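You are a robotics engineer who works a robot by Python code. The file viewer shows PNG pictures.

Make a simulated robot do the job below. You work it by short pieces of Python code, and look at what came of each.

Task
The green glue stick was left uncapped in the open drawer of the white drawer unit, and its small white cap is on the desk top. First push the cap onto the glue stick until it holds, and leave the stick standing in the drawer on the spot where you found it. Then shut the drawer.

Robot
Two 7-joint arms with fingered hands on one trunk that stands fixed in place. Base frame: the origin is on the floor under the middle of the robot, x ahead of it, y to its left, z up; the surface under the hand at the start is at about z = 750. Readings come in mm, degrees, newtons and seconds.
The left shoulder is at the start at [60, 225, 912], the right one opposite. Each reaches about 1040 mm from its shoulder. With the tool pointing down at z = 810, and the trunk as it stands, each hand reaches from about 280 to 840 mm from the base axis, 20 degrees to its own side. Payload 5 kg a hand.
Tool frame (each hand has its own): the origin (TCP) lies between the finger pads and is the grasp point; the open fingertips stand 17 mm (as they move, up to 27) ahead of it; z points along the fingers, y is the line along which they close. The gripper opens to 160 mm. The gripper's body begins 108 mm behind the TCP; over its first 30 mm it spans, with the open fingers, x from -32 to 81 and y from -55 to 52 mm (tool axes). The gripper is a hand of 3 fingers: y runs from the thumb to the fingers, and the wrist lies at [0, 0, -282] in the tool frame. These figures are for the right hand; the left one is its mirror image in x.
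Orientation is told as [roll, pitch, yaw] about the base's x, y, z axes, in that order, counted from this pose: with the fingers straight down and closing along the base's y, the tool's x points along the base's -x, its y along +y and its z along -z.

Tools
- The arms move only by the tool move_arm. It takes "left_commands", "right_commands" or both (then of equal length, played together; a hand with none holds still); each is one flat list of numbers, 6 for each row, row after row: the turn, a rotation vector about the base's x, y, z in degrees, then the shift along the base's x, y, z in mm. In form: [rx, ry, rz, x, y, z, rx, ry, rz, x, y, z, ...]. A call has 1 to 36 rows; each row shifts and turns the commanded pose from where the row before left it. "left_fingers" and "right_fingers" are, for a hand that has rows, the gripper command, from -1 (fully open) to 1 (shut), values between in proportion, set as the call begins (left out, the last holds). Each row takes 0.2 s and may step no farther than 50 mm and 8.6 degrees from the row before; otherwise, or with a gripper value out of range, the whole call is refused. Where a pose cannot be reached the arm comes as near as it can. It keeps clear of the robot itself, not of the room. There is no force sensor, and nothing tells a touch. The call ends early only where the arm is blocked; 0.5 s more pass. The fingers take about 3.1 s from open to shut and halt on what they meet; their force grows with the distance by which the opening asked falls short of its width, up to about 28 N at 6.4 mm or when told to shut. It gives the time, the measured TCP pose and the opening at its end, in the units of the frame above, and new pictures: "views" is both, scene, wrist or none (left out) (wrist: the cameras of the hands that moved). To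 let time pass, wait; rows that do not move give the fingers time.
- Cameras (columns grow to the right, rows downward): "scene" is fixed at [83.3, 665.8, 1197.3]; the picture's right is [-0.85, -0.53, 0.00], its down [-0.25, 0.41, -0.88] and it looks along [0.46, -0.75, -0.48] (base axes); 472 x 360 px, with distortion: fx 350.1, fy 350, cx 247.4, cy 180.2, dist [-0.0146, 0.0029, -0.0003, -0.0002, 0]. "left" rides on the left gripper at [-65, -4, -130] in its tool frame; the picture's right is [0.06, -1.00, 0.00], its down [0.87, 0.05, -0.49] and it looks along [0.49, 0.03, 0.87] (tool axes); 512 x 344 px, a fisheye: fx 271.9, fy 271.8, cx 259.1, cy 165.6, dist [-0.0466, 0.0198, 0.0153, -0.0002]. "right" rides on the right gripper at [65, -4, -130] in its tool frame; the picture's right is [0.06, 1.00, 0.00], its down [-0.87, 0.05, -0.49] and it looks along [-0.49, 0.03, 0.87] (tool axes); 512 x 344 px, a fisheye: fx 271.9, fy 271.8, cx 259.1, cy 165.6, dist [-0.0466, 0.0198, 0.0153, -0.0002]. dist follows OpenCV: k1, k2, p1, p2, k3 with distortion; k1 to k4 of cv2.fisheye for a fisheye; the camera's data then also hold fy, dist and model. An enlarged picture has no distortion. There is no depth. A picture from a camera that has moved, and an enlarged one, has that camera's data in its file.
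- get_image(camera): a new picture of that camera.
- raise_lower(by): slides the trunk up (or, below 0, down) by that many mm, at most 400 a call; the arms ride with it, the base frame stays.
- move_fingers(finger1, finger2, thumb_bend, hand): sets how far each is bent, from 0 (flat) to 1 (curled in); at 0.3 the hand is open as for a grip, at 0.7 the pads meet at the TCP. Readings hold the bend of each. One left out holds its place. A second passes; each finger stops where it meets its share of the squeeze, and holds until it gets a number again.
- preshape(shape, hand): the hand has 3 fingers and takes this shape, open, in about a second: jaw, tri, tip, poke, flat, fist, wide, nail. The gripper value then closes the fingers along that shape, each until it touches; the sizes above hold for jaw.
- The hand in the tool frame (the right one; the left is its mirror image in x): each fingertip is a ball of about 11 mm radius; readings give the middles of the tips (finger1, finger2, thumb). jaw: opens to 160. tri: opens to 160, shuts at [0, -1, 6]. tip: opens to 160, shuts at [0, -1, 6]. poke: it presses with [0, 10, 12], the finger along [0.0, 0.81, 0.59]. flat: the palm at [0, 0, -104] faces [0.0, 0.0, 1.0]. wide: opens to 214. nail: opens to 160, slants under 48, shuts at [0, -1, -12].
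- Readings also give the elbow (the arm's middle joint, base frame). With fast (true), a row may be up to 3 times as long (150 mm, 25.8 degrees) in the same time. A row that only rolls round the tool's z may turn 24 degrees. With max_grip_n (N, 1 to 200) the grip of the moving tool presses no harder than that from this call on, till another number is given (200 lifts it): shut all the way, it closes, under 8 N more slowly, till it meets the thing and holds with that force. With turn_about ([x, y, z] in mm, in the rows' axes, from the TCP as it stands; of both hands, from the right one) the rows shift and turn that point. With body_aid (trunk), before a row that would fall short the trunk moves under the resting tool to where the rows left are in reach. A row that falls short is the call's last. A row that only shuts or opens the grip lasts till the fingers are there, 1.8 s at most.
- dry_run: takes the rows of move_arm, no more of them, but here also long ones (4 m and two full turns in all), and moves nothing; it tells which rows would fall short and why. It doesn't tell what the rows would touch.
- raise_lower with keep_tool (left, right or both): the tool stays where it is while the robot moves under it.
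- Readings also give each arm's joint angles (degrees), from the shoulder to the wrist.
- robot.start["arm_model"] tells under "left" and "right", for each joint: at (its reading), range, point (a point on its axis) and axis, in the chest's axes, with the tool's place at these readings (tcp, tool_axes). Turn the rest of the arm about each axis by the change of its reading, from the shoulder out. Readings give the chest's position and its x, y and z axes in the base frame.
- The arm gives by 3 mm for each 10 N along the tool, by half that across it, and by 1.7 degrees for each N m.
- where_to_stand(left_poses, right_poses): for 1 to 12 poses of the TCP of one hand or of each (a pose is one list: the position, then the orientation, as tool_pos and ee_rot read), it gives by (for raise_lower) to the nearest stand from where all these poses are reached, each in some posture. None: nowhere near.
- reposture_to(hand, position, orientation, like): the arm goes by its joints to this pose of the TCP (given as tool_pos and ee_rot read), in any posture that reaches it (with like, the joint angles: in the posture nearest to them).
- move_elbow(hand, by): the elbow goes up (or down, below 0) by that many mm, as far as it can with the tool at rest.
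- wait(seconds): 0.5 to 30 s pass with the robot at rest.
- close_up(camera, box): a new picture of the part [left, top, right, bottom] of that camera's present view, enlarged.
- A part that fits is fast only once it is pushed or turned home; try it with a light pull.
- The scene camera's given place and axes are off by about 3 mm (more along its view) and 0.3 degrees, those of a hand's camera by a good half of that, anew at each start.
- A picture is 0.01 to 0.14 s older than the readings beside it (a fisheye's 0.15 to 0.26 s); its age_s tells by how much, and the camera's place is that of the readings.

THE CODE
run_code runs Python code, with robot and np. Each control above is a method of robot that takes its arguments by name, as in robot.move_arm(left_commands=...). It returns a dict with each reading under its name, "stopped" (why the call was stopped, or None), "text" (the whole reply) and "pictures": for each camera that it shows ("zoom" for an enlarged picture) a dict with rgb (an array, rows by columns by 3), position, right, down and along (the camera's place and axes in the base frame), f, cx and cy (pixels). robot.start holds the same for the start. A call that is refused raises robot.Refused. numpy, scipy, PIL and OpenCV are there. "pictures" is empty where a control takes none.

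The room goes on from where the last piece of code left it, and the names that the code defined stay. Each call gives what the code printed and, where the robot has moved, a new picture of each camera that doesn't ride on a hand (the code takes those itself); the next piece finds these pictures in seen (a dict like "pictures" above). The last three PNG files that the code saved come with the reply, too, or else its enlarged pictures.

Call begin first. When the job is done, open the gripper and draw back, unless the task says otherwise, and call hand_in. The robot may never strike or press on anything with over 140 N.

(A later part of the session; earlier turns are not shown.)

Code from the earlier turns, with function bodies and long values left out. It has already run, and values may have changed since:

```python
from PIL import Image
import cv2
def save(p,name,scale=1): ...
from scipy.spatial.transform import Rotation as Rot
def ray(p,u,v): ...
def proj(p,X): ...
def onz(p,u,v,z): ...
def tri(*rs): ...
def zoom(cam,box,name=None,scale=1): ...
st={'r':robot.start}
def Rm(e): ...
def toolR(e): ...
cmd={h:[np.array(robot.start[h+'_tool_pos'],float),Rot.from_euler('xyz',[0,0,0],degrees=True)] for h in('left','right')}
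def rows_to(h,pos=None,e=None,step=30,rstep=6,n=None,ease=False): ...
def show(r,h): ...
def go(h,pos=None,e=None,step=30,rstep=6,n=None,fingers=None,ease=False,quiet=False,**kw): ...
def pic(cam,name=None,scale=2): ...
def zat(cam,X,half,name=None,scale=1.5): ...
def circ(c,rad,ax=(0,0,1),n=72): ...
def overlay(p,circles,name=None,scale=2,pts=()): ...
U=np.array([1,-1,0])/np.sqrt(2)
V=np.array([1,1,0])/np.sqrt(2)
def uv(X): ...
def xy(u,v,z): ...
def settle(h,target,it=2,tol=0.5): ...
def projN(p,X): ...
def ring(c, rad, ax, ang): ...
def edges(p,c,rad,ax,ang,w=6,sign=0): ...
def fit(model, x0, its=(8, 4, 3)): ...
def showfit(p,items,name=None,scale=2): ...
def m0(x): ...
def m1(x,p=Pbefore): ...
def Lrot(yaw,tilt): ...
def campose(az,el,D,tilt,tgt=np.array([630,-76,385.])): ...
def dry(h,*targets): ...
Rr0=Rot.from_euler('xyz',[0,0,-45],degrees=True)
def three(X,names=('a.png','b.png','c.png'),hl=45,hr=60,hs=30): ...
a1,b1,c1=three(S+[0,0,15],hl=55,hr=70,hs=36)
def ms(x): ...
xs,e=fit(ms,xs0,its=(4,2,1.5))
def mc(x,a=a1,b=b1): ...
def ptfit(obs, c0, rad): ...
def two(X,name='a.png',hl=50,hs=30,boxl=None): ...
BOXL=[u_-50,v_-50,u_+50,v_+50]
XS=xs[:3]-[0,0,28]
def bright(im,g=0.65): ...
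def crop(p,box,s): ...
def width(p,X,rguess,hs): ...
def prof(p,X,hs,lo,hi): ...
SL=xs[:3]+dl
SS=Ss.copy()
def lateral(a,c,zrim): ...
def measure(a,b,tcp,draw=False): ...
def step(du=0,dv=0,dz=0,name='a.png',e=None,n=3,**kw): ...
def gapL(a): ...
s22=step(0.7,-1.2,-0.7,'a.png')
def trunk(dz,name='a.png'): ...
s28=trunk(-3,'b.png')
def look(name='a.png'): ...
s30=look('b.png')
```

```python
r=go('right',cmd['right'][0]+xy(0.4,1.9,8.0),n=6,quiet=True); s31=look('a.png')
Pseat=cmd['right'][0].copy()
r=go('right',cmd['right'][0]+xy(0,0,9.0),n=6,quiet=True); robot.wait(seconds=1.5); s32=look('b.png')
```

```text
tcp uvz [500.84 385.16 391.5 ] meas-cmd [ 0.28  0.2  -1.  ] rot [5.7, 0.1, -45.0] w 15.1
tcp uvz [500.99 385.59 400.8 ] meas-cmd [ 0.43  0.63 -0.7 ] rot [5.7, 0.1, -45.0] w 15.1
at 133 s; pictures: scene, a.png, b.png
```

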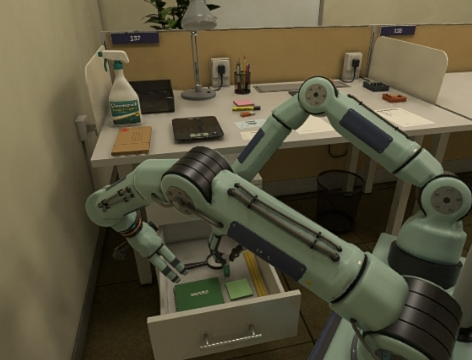

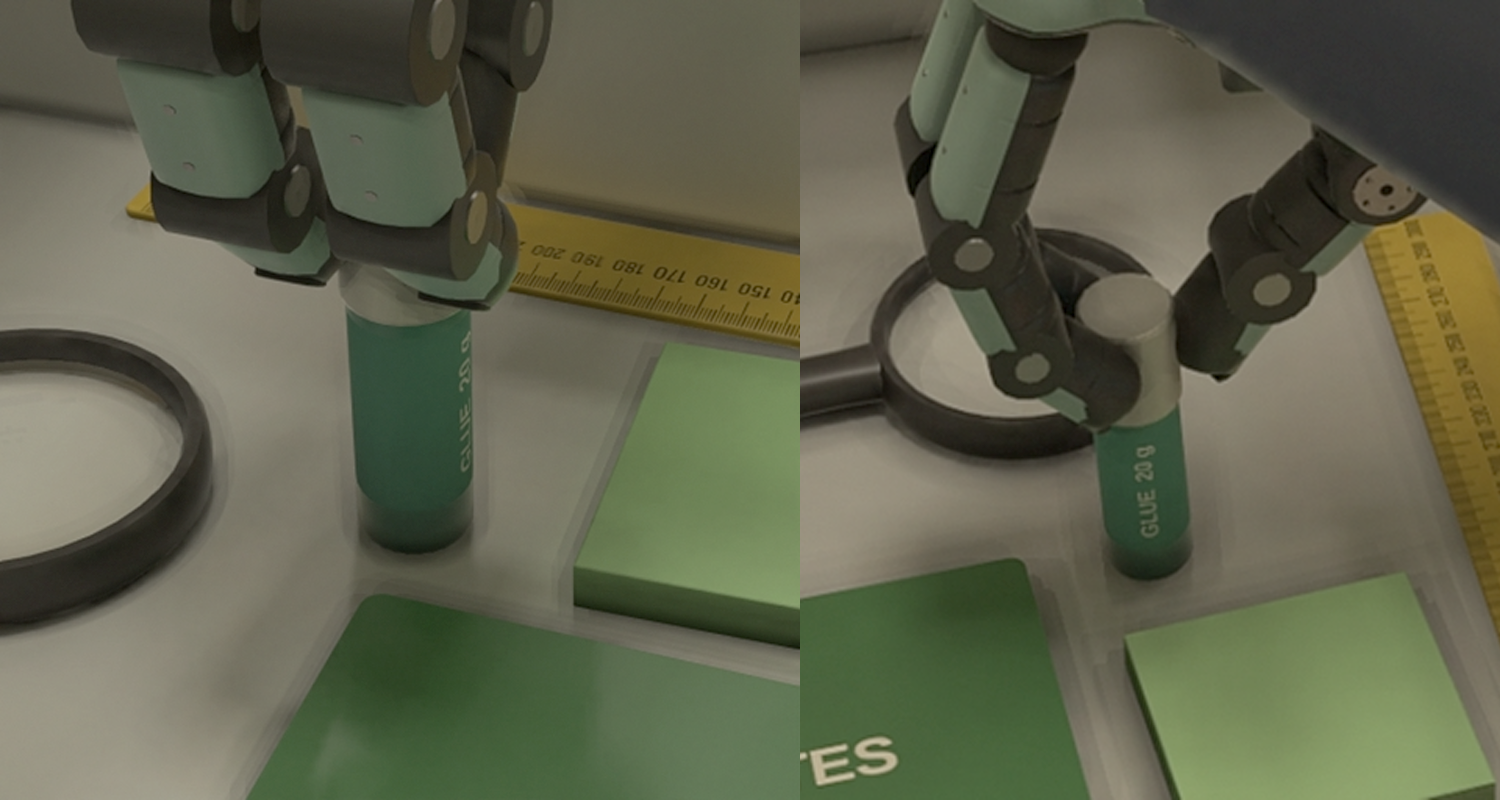

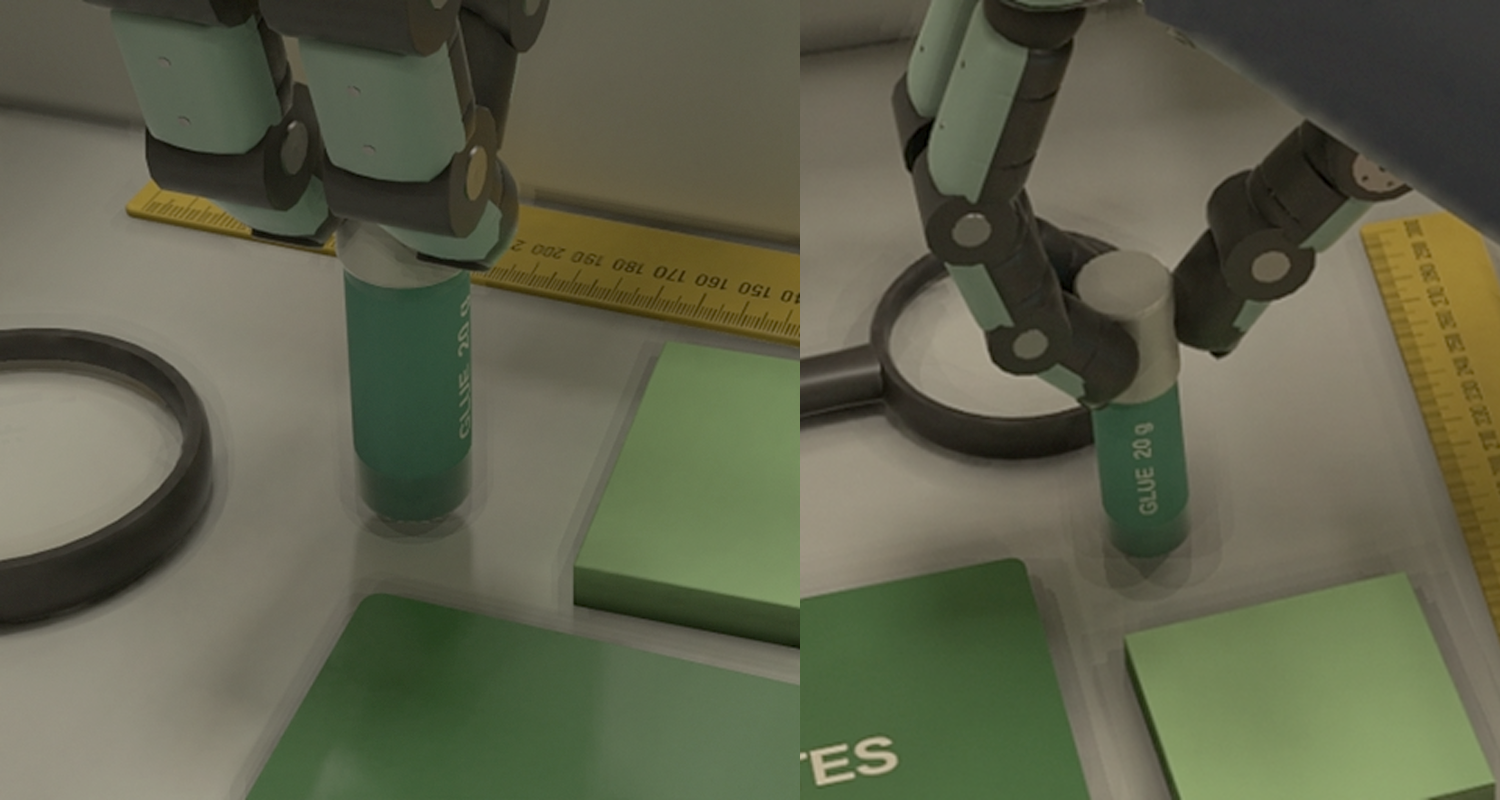

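```python
def lean(a,c,z0):
    out=[];Ms=[];pos=[]
    for p,X in ((a,SL),(c,SS)):
        cs=[]
        for hs in ([-30,-29,-28,-27],[-62,-61,-60,-59]):
            hs=[h+z0 for h in hs]
            l,_,s=prof(p,X,hs,-17,-6); r_,_,_=prof(p,X,hs,6,17); cs.append((l+r_)/2)
            print('   ',round(l,1),round(r_,1),end='')
        out.append((cs[0]-cs[1])/32); pos.append(cs[1]); Ms.append([s@U,s@V])
    L=np.degrees(np.linalg.solve(np.array(Ms),out)); Pp=np.linalg.solve(np.array(Ms),pos)
    print('\nlean u,v',L,'low pos',Pp); return L,Pp
L0_,P0_=lean(a1,c1,0); lean(s22[0],s22[2],0)
L_,P_=lean(s32[0],s32[1],9)
d=L_-L0_
Rr=Rot.from_rotvec(np.clip(d[1],-4,4)*U-np.clip(d[0],-3,3)*V,degrees=True)*cmd['right'][1]
r=go('right',cmd['right'][0]+xy(-1,1,-2),Rr,n=6); s33=look('a.png')
L_,P_=lean(s33[0],s33[1],7); print(L_-L0_,P_-P0_)
```

```text
-11.5 11.5    -11.5 11.6    -11.8 11.0    -11.6 11.2
lean u,v [-0.09  0.41] low pos [-0.17  0.24]
    -12.7 10.2    -12.6 10.4    -11.2 11.6    -11.0 11.7
lean u,v [0.14 0.25] low pos [ 1.45 -0.57]
    -12.2 10.7    -12.6 10.3    -14.9 11.2    -9.8 12.9
lean u,v [-3.76  6.72] low pos [ 2.12 -1.9 ]
right t 134.5 pos [626.5, -79.4, 398.3] rot [9.6, 3.3, -45.0] w 15.1 stopped None
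tcp uvz [498.86 387.   398.5 ] meas-cmd [-0.7   1.04 -1.  ] rot [9.6, 3.3, -45.0] w 15.1
    -10.9 12.5    -10.8 12.6    -16.2 8.9    -14.5 8.2
lean u,v [-0.27  0.95] low pos [-2.6   3.58]
[-0.18  0.53] [-2.43  3.35]
at 135 s; pictures: scene, a.png
```

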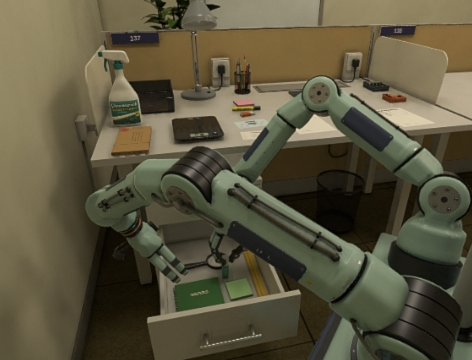

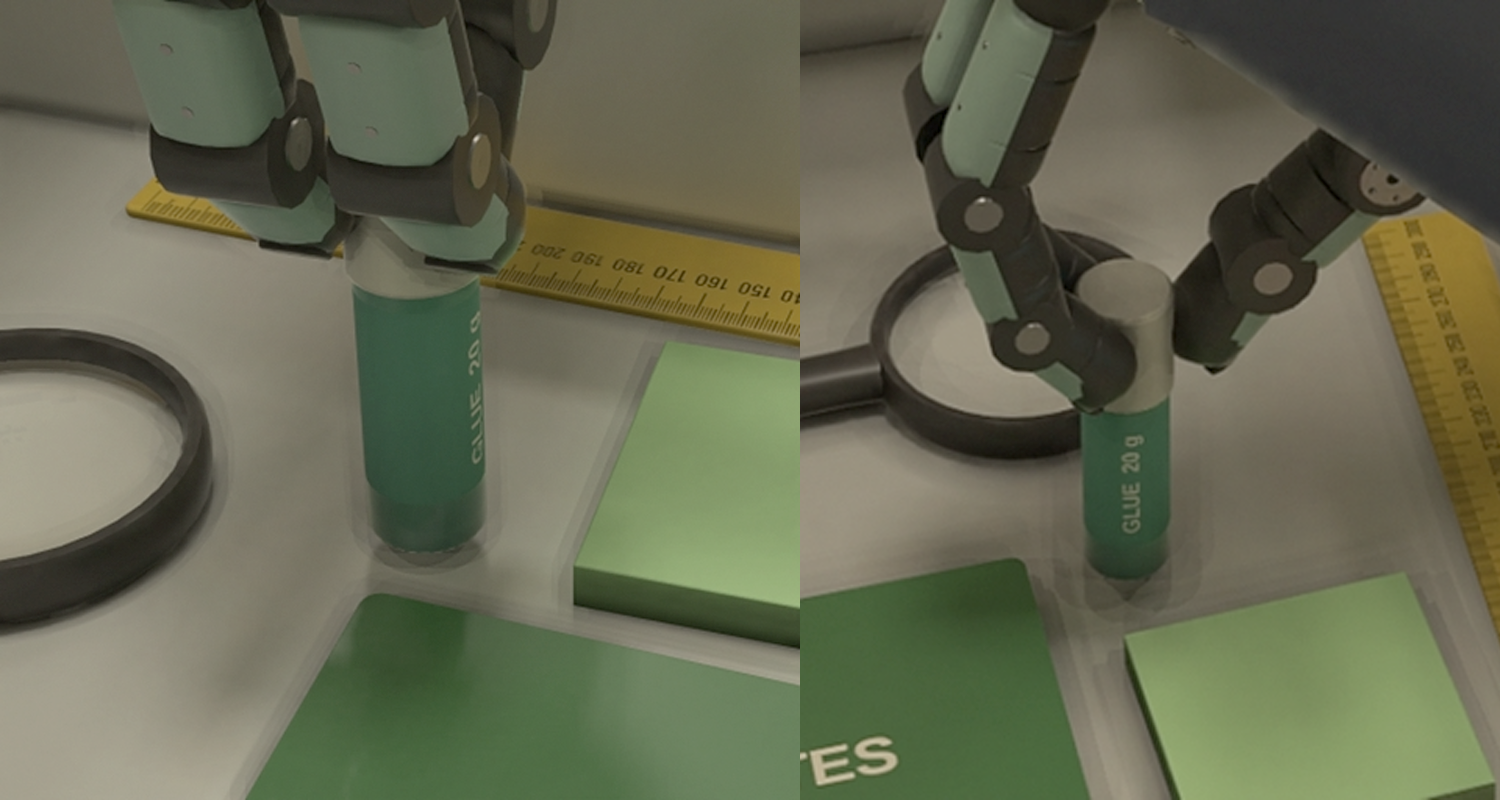

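```python
Rr=Rot.from_rotvec(-0.7*U+0.3*V,degrees=True)*cmd['right'][1]
r=go('right',cmd['right'][0]+xy(2.4,-2.7,-2.5),Rr,n=5,quiet=True); s34=look('a.png')
r=go('right',cmd['right'][0]+xy(0,-0.3,-6.5),n=6,quiet=True); s35=look('b.png')
```

```text
tcp uvz [501.76 384.24 396.3 ] meas-cmd [-0.2   0.98 -0.7 ] rot [9.1, 3.5, -44.9] w 15.1
tcp uvz [502.33 385.37 390.6 ] meas-cmd [0.37 2.41 0.1 ] rot [9.1, 3.5, -44.9] w 15.1
at 139 s; pictures: scene, a.png, b.png
```

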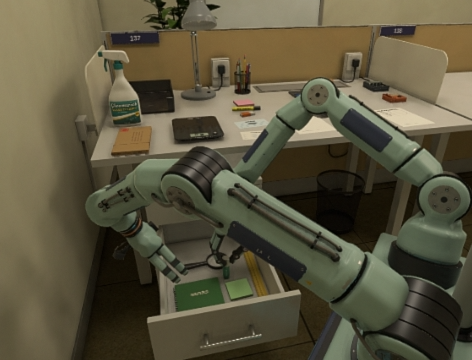

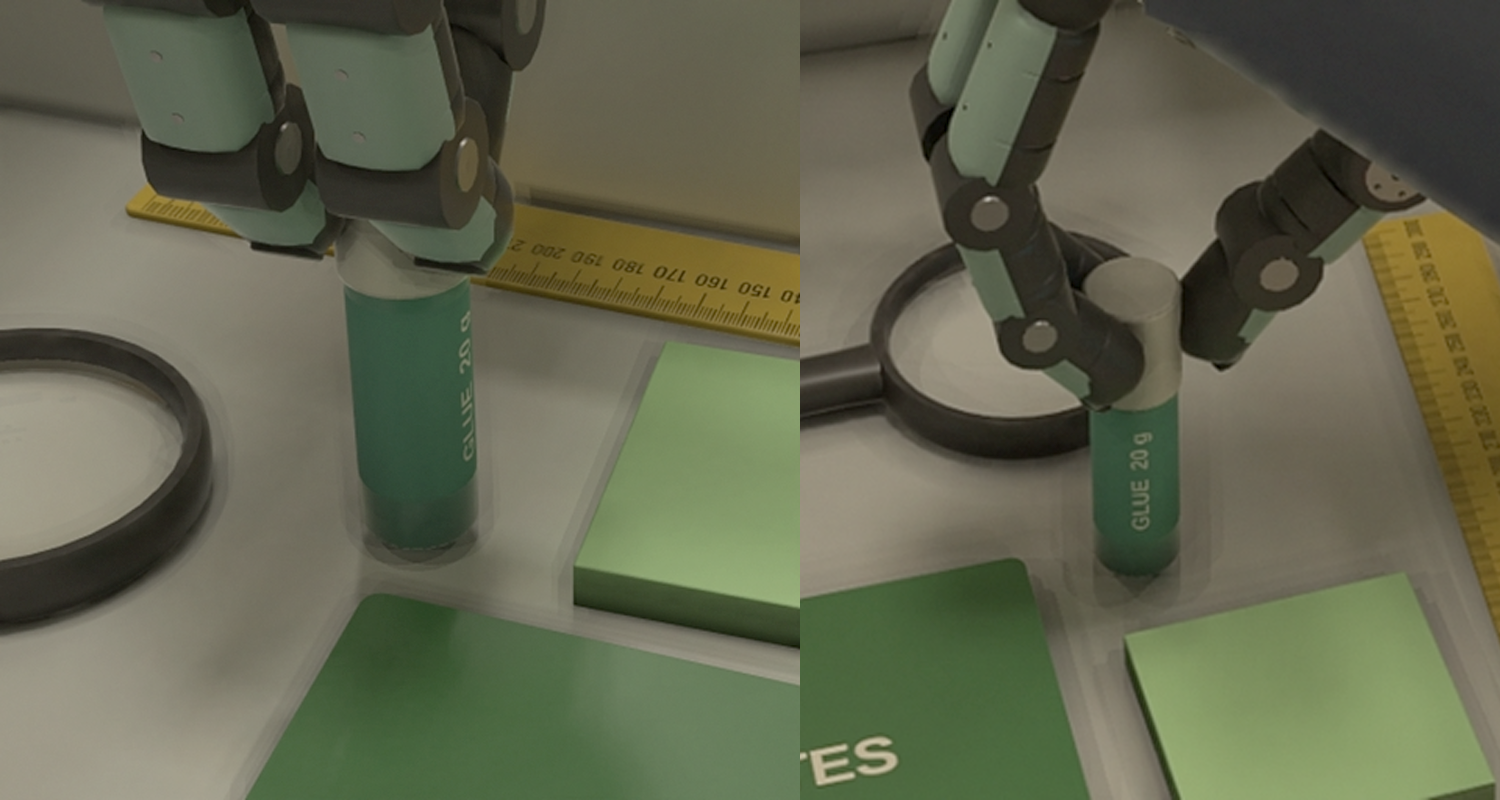

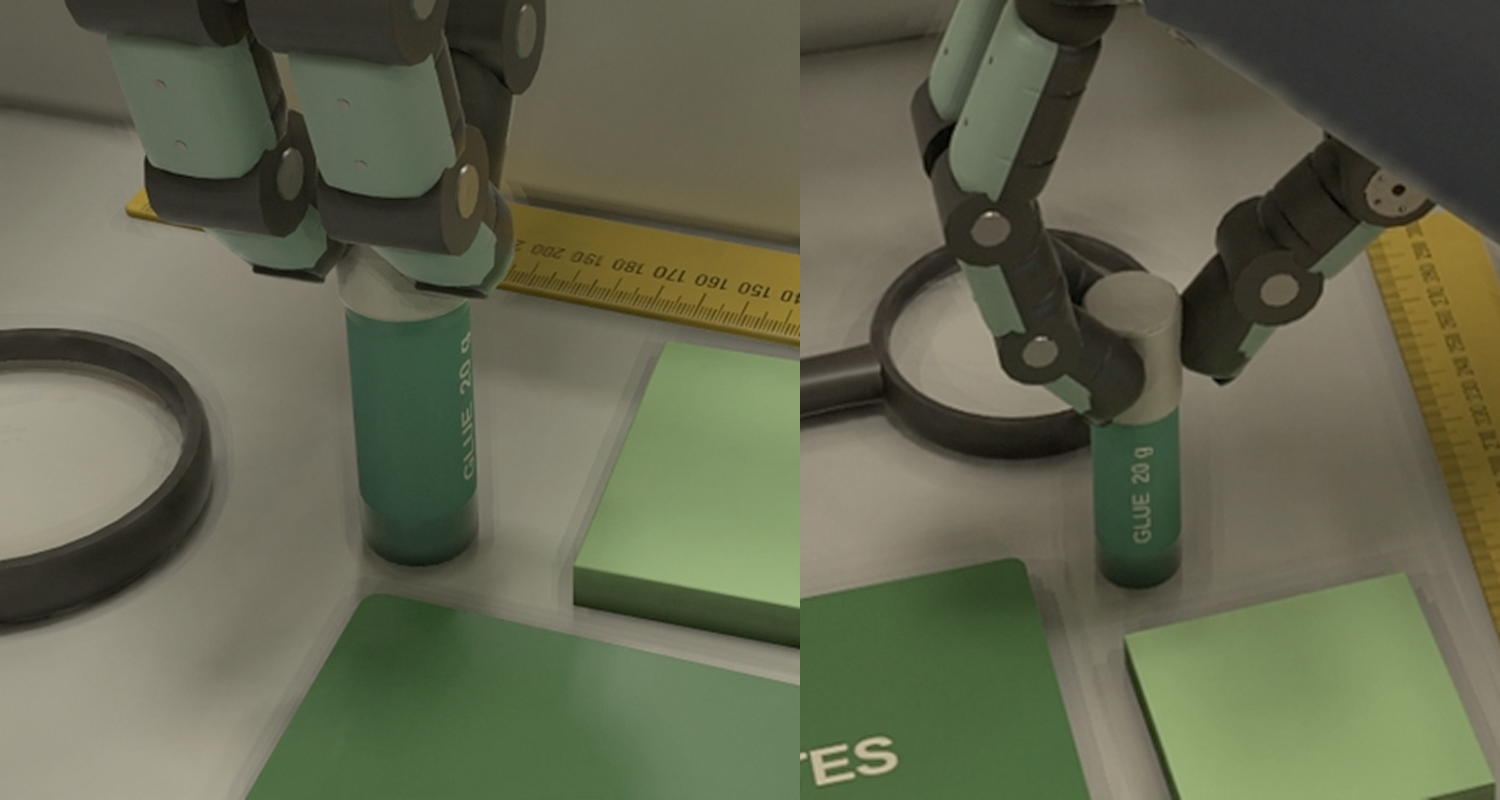

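```python
def strip(ss,name):
    ims=[crop(s[1],(195,135,270,275),4) for s in ss]
    Image.fromarray(np.hstack(ims)).save(name)
Pdown=cmd['right'][0].copy()
r=go('right',cmd['right'][0]+xy(-0.8,-1.0,-3.5),n=4,quiet=True); s36=look('a.png')
r=go('right',cmd['right'][0]+xy(-0.4,-0.8,-4),n=4,quiet=True); s37=look('a.png')
strip([s30,s32,s35,s36,s37],'b.png')
```

```text
tcp uvz [501.41 384.88 391.1 ] meas-cmd [0.25 2.92 4.1 ] rot [9.4, 3.2, -44.9] w 15.1
tcp uvz [501.34 385.09 390.6 ] meas-cmd [0.58 3.93 7.6 ] rot [9.6, 3.3, -44.9] w 15.2
at 142 s; pictures: scene, a.png, b.png
```

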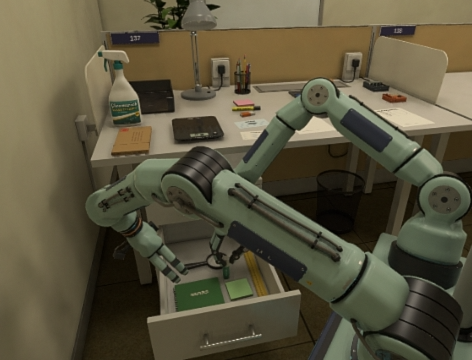

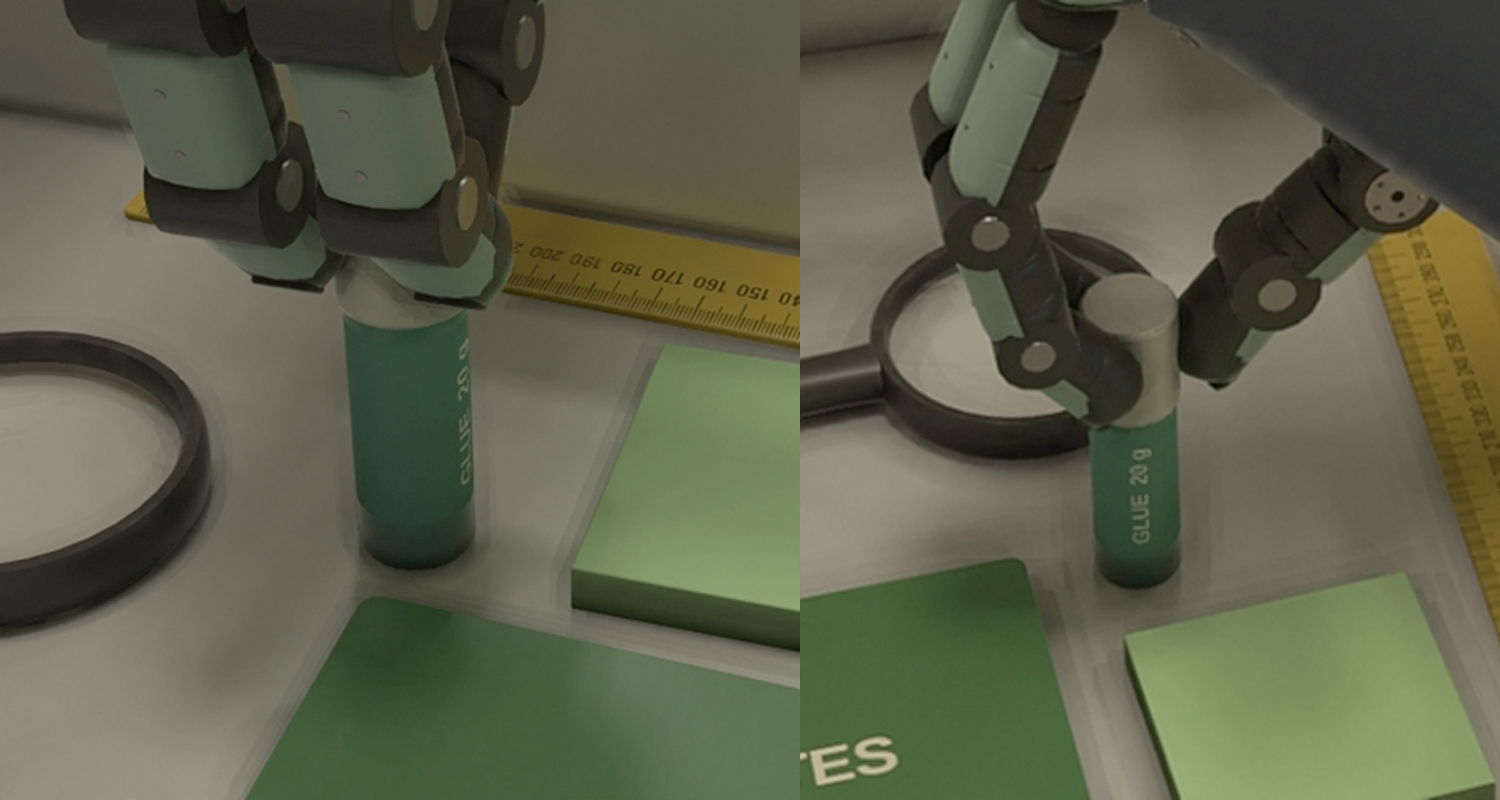

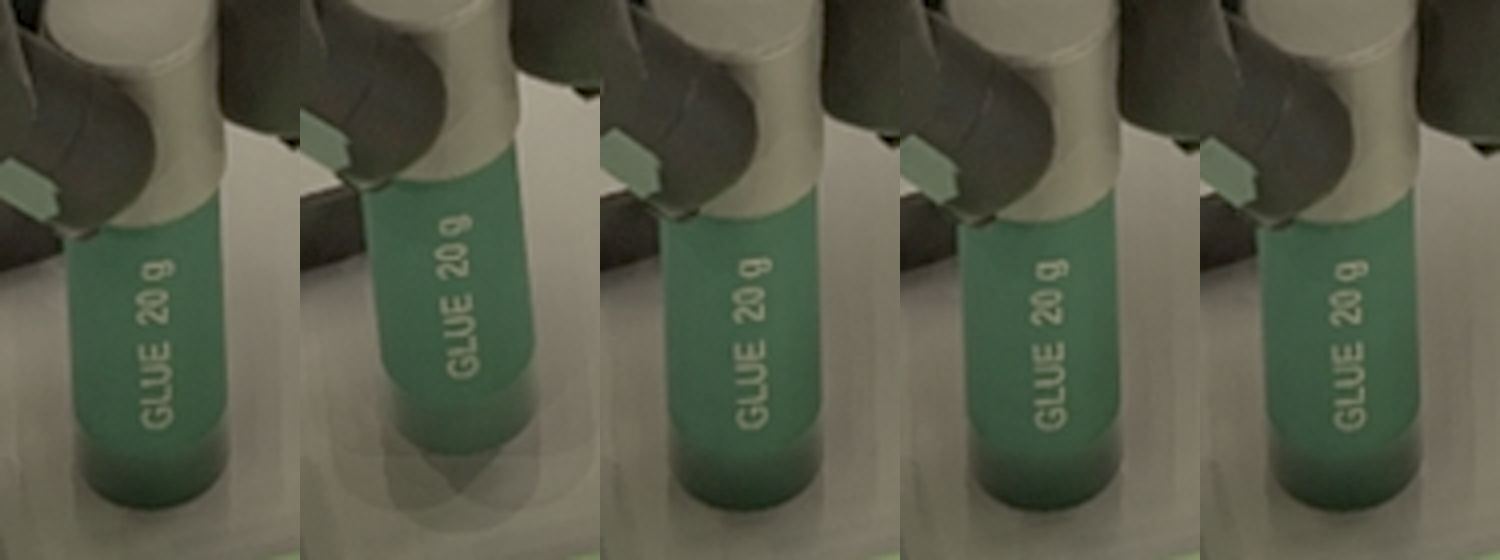

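```python
r=go('right',Pdown+xy(-0.8,0,1.5),n=6,quiet=True); s38=look('a.png')
r=go('right',Pdown+xy(-0.8,0,8),n=4,quiet=True); s39=look('a.png')
robot.wait(seconds=6); s40=look('a.png')
robot.move_arm(right_commands=[0,0,0,0,0,12, 0,0,0,0,0,-12]*3); s41=look('a.png')
strip([s37,s38,s39,s40,s41],'b.png')
```

```text
tcp uvz [501.13 385.87 390.9 ] meas-cmd [-0.03  2.91 -1.1 ] rot [9.2, 3.4, -44.8] w 14.4
tcp uvz [502.05 385.51 397.5 ] meas-cmd [ 0.89  2.55 -1.  ] rot [9.2, 3.4, -44.8] w 14.4
tcp uvz [502.05 385.51 397.4 ] meas-cmd [ 0.89  2.55 -1.1 ] rot [9.2, 3.4, -44.8] w 14.5
tcp uvz [501.62 386.79 396.8 ] meas-cmd [ 0.46  3.83 -1.7 ] rot [9.2, 3.4, -44.9] w 14.5
at 154 s; pictures: scene, a.png, b.png
```

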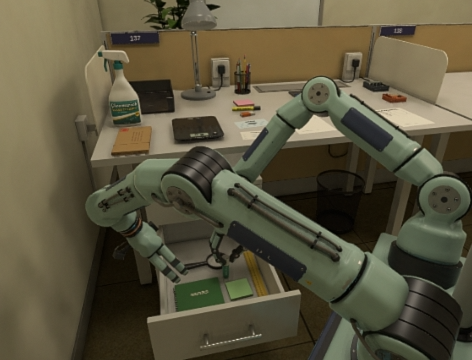

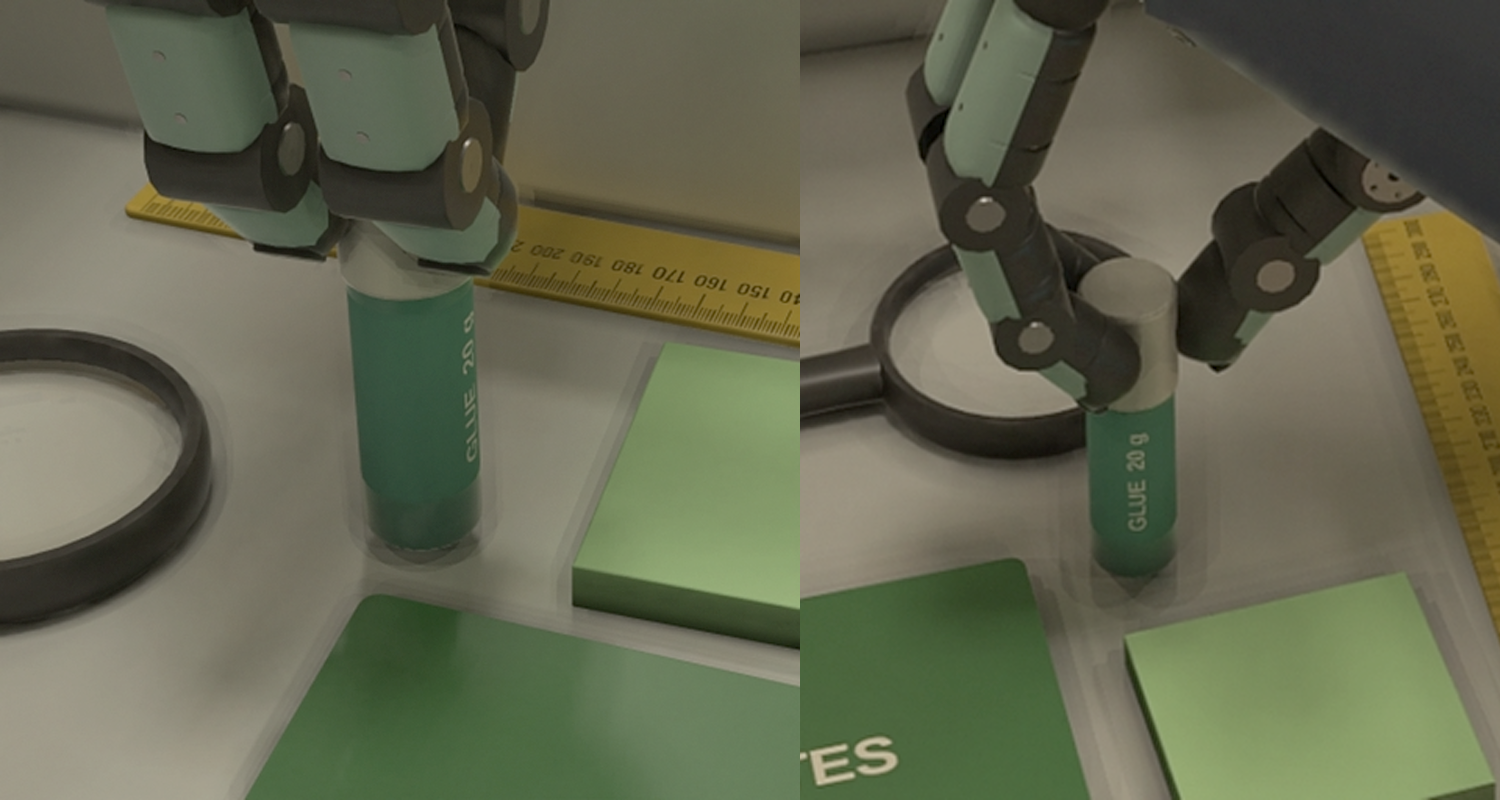

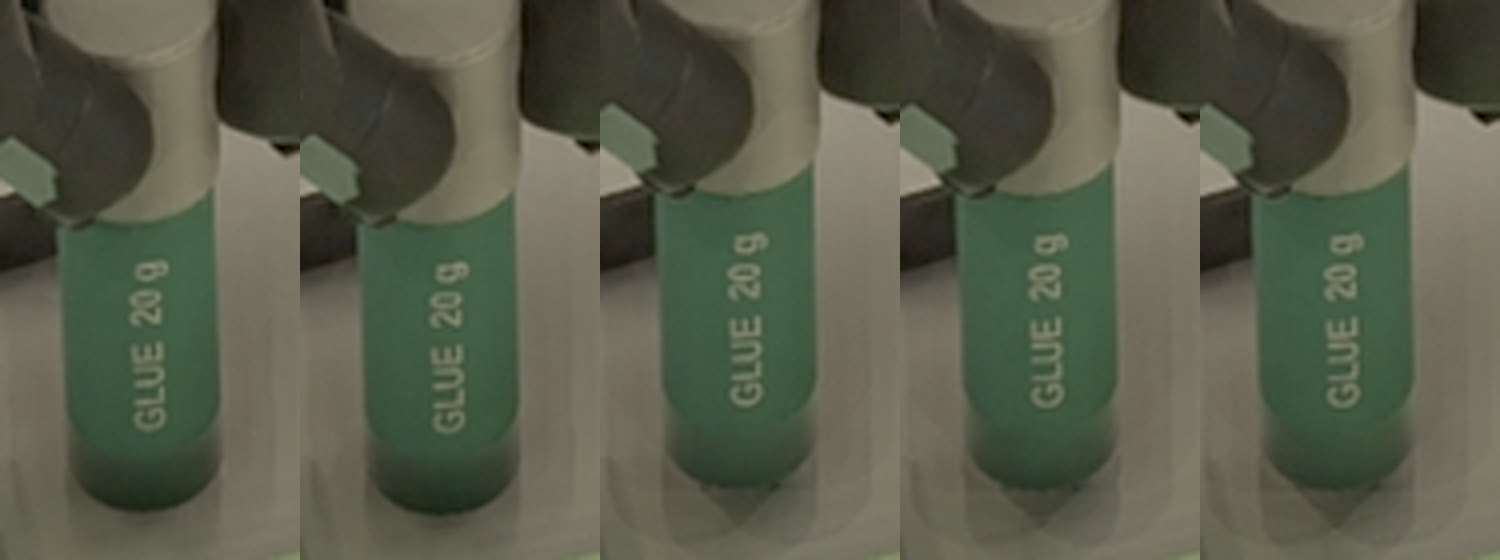

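```python
r=go('right',cmd['right'][0]+xy(-0.3,-1.6,-3),n=4,quiet=True)
r=go('right',cmd['right'][0]+xy(0,0,-4.3),n=5,quiet=True); s42=look('a.png')
r=go('right',n=4,fingers=1,max_grip_n=5); robot.wait(seconds=0.5); s43=look('b.png')
```

```text
tcp uvz [501.06 383.25 391.3 ] meas-cmd [0.2  1.89 0.1 ] rot [9.2, 3.4, -44.9] w 14.5
right t 157.8 pos [625.9, -83.1, 391.9] rot [9.2, 3.4, -44.9] w 14.5 stopped None
tcp uvz [501.34 383.96 391.7 ] meas-cmd [0.48 2.6  0.5 ] rot [9.3, 3.4, -44.9] w 14.4
at 159 s; pictures: scene, a.png, b.png
```

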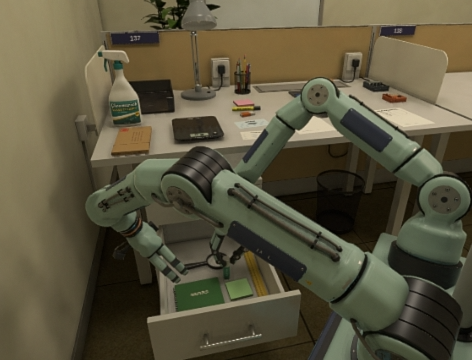

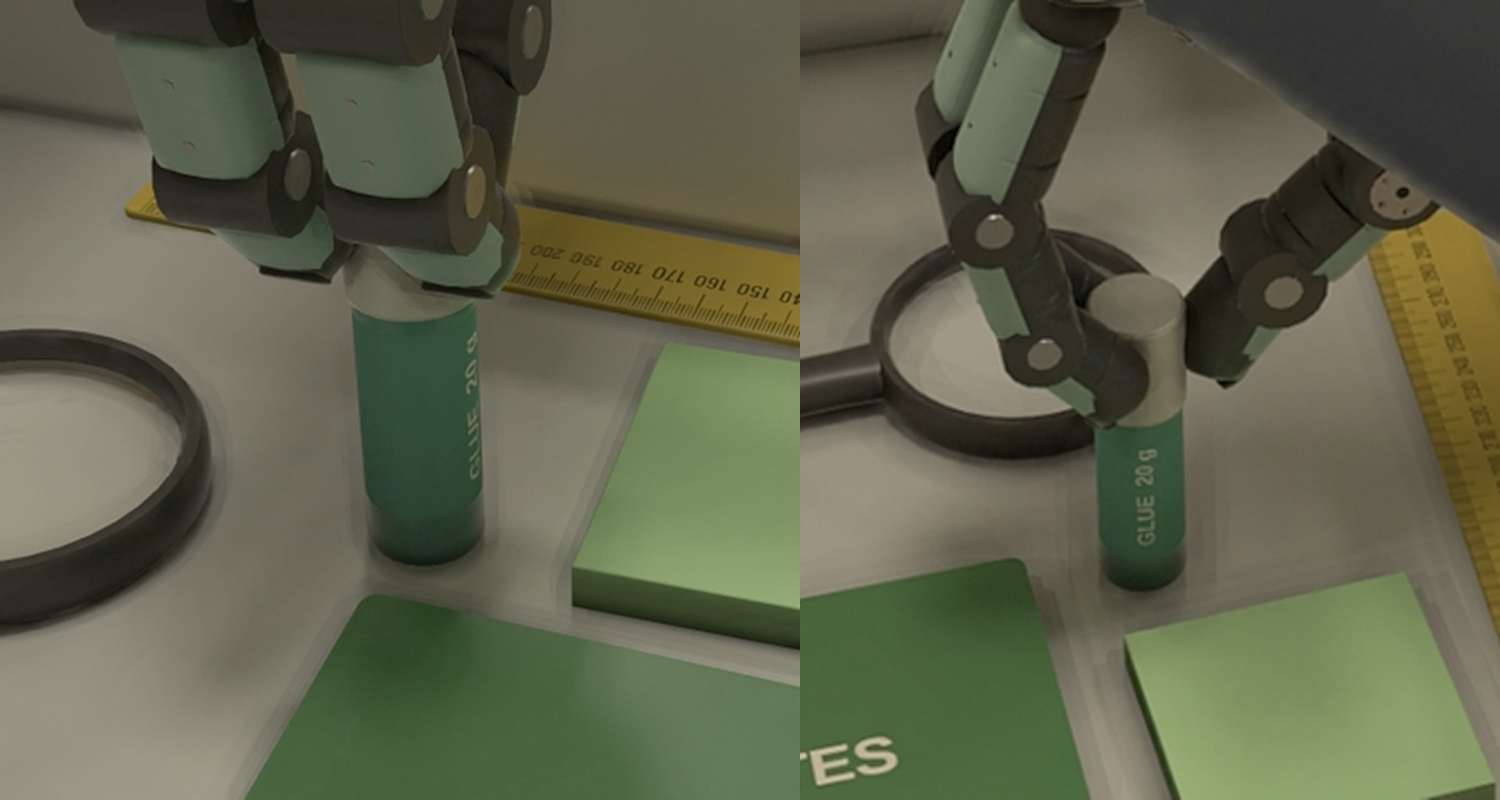

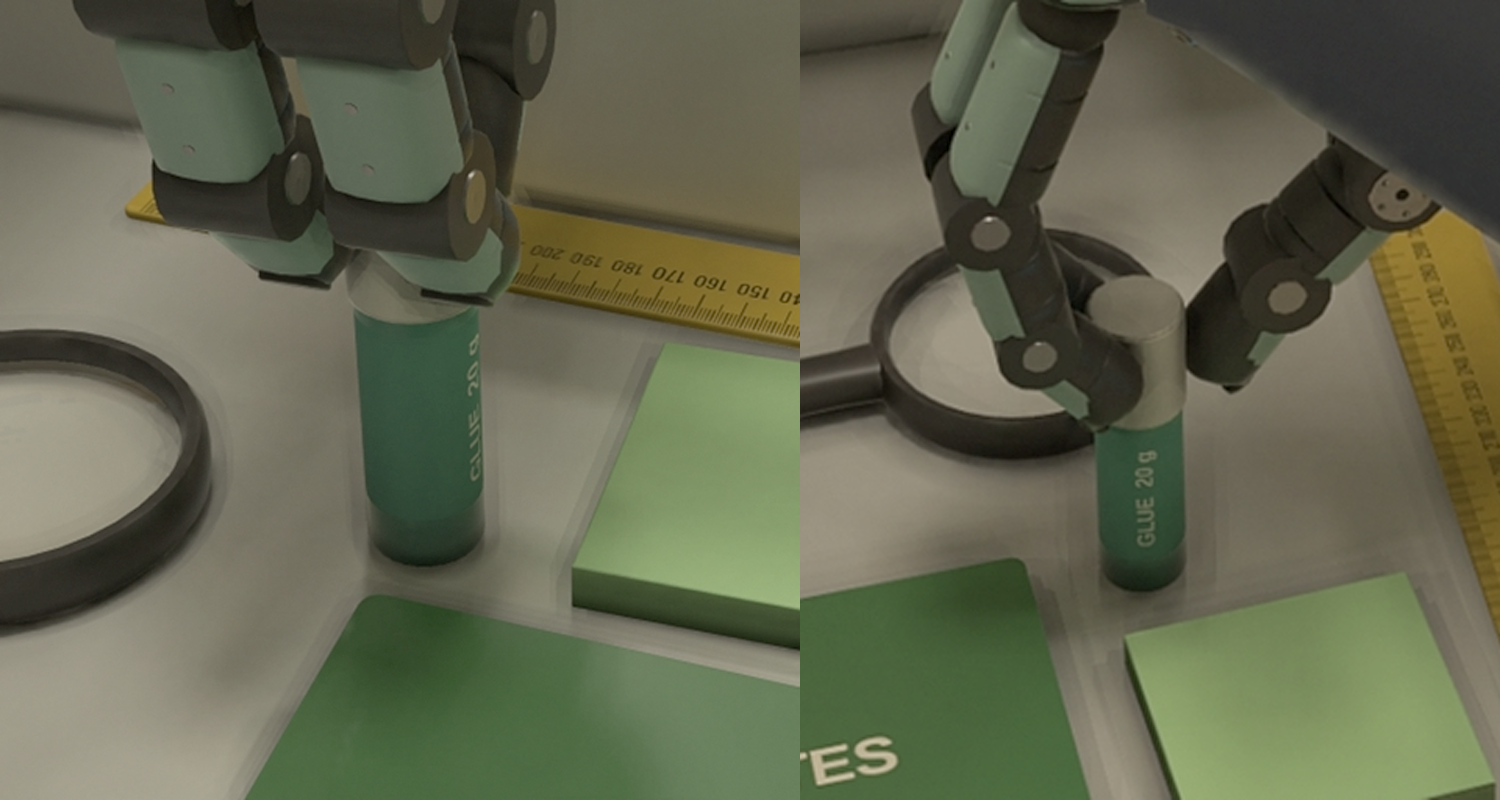

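```python
r=go('right',n=3,fingers=0.72); r=go('right',n=4,fingers=0.3); s44=look('a.png')
_=pic('right','b.png')
```

```text
right t 160.4 pos [626.7, -82.8, 390.1] rot [9.2, 3.4, -44.8] w 23.0 stopped None
right t 162.0 pos [626.7, -82.8, 390.1] rot [9.2, 3.4, -44.8] w 56.7 stopped None
tcp uvz [501.69 384.6  390.1 ] meas-cmd [ 0.83  3.24 -1.1 ] rot [9.2, 3.4, -44.8] w 56.7
at 163 s; pictures: scene, a.png, b.png
```

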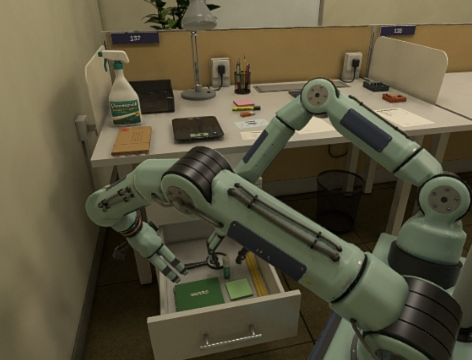

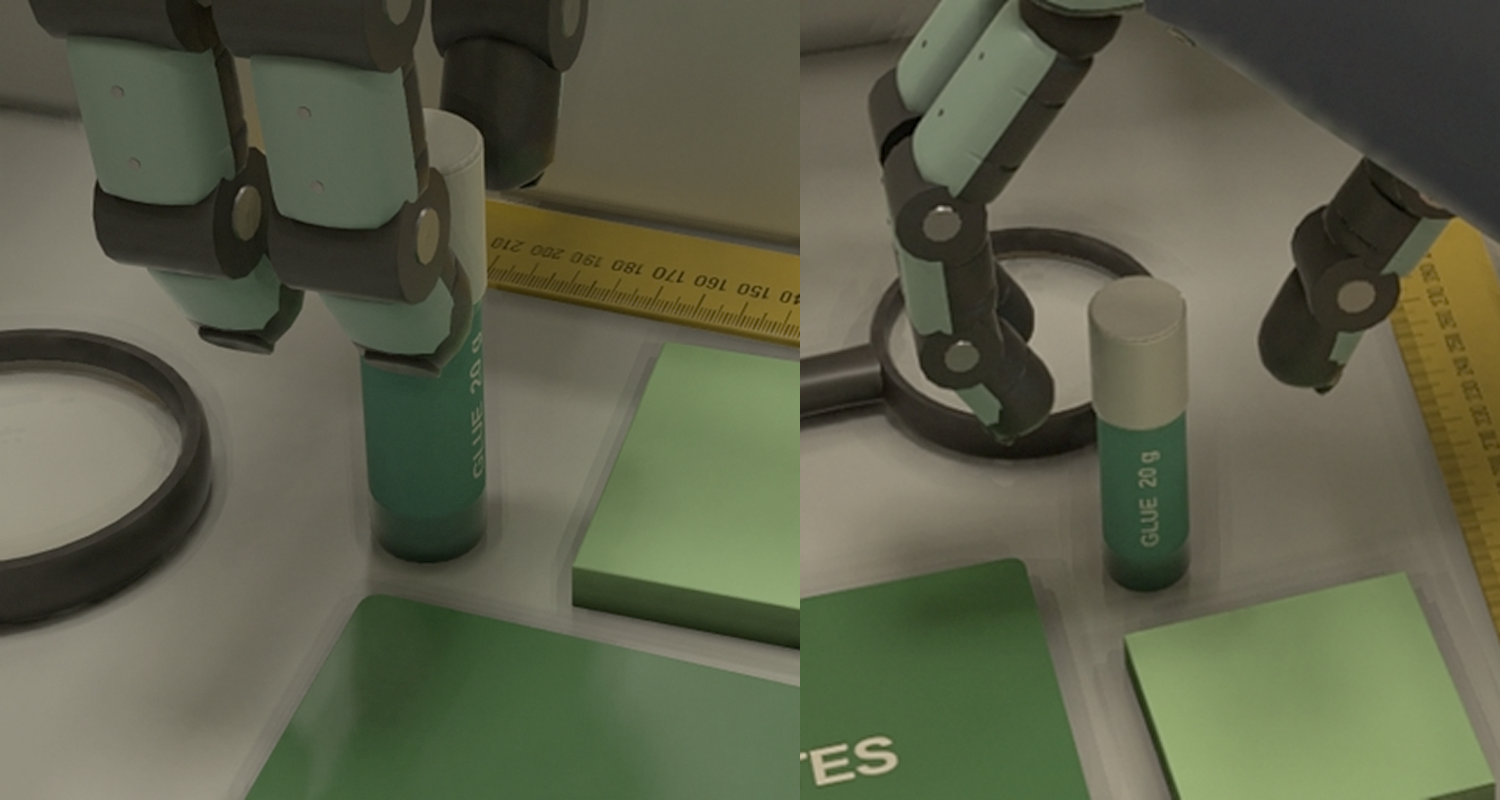

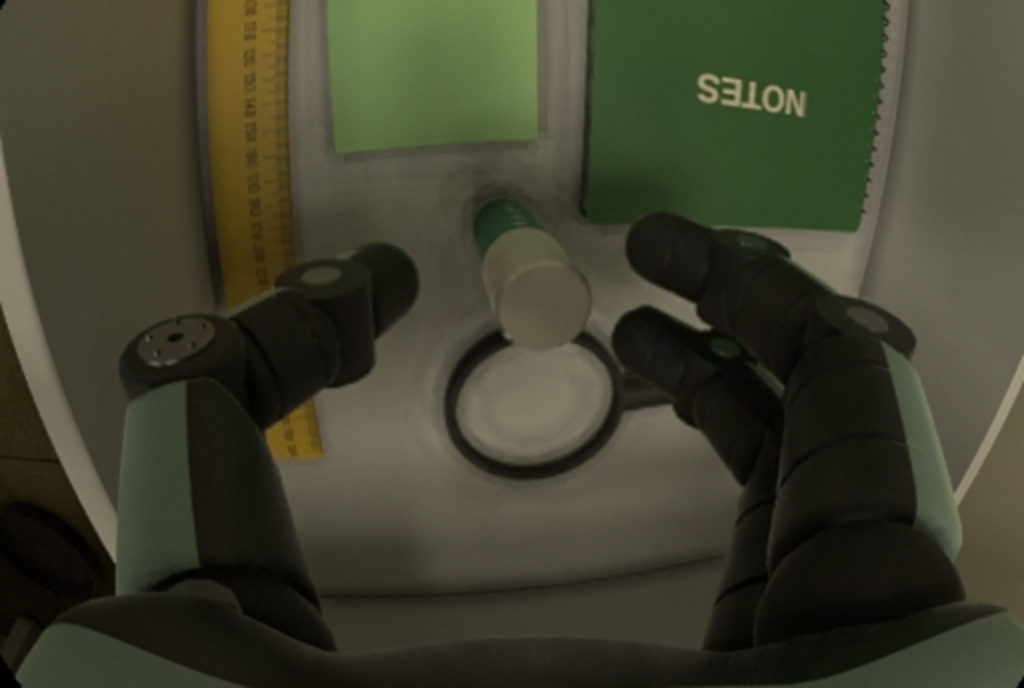

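```python
r=go('right',cmd['right'][0]+[0,0,50],step=8)
r=go('right',xy(480,380,600),Rr0,step=20,ease=True)
s45=look('a.png')
a=zat('left',xs[:3]-[0,0,25],38); Image.fromarray(bright(cv2.resize(a['rgb'][::-1,::-1],None,fx=2,fy=2,interpolation=cv2.INTER_CUBIC))).save('b.png')
_=pic('right','c.png')
print(st['r']['text'])
```

```text
right t 164.3 pos [625.2, -83.9, 439.2] rot [9.2, 3.4, -44.8] w 56.7 stopped None
right t 167.4 pos [610.0, -68.3, 598.4] rot [-0.2, -0.3, -45.0] w 56.3 stopped None
tcp uvz [479.63 383.04 598.3 ] meas-cmd [-0.37  3.04 -1.7 ] rot [-0.2, -0.3, -45.0] w 56.3
t: 167.9
left_tool_pos: [696.0, 114.7, 496.3]
left_ee_rot: [-0.1, 27.1, 70.0]
left_grip_width: 100.7
left_shape: jaw
left_bend: [0.44, 0.44, 0.46]
left_fingertips: [[-15.4, 62.2, 6.4], [15.7, 62.2, 6.9], [0.9, -63.5, 4.7]]
left_joint angles: [-3.8, 59.9, -9.2, 65.0, -7.1, 77.2, 131.1]
left_elbow: [425.4, 265.2, 912.9]
right_tool_pos: [610.0, -68.3, 598.3]
right_ee_rot: [-0.2, -0.3, -45.0]
right_grip_width: 56.3
right_shape: jaw
right_bend: [0.56, 0.56, 0.56]
right_fingertips: [[14.8, 37.6, 5.6], [-15.5, 39.2, 6.2], [-0.4, -40.0, 4.9]]
right_joint angles: [-15.2, 41.4, 6.1, 90.7, -46.2, 68.6, -27.2]
right_elbow: [343.5, -241.1, 1036.5]
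trunk travel left (down, up): [-135.0, 455.0]
chest position: [-1.0, 0.8, 749.3]
chest axes: [[1.0, 0.0, -0.0001], [0.0, 1.0, 0.0], [0.0001, 0.0, 1.0]]
at 168 s; pictures: scene, a.png, b.png, c.png
```

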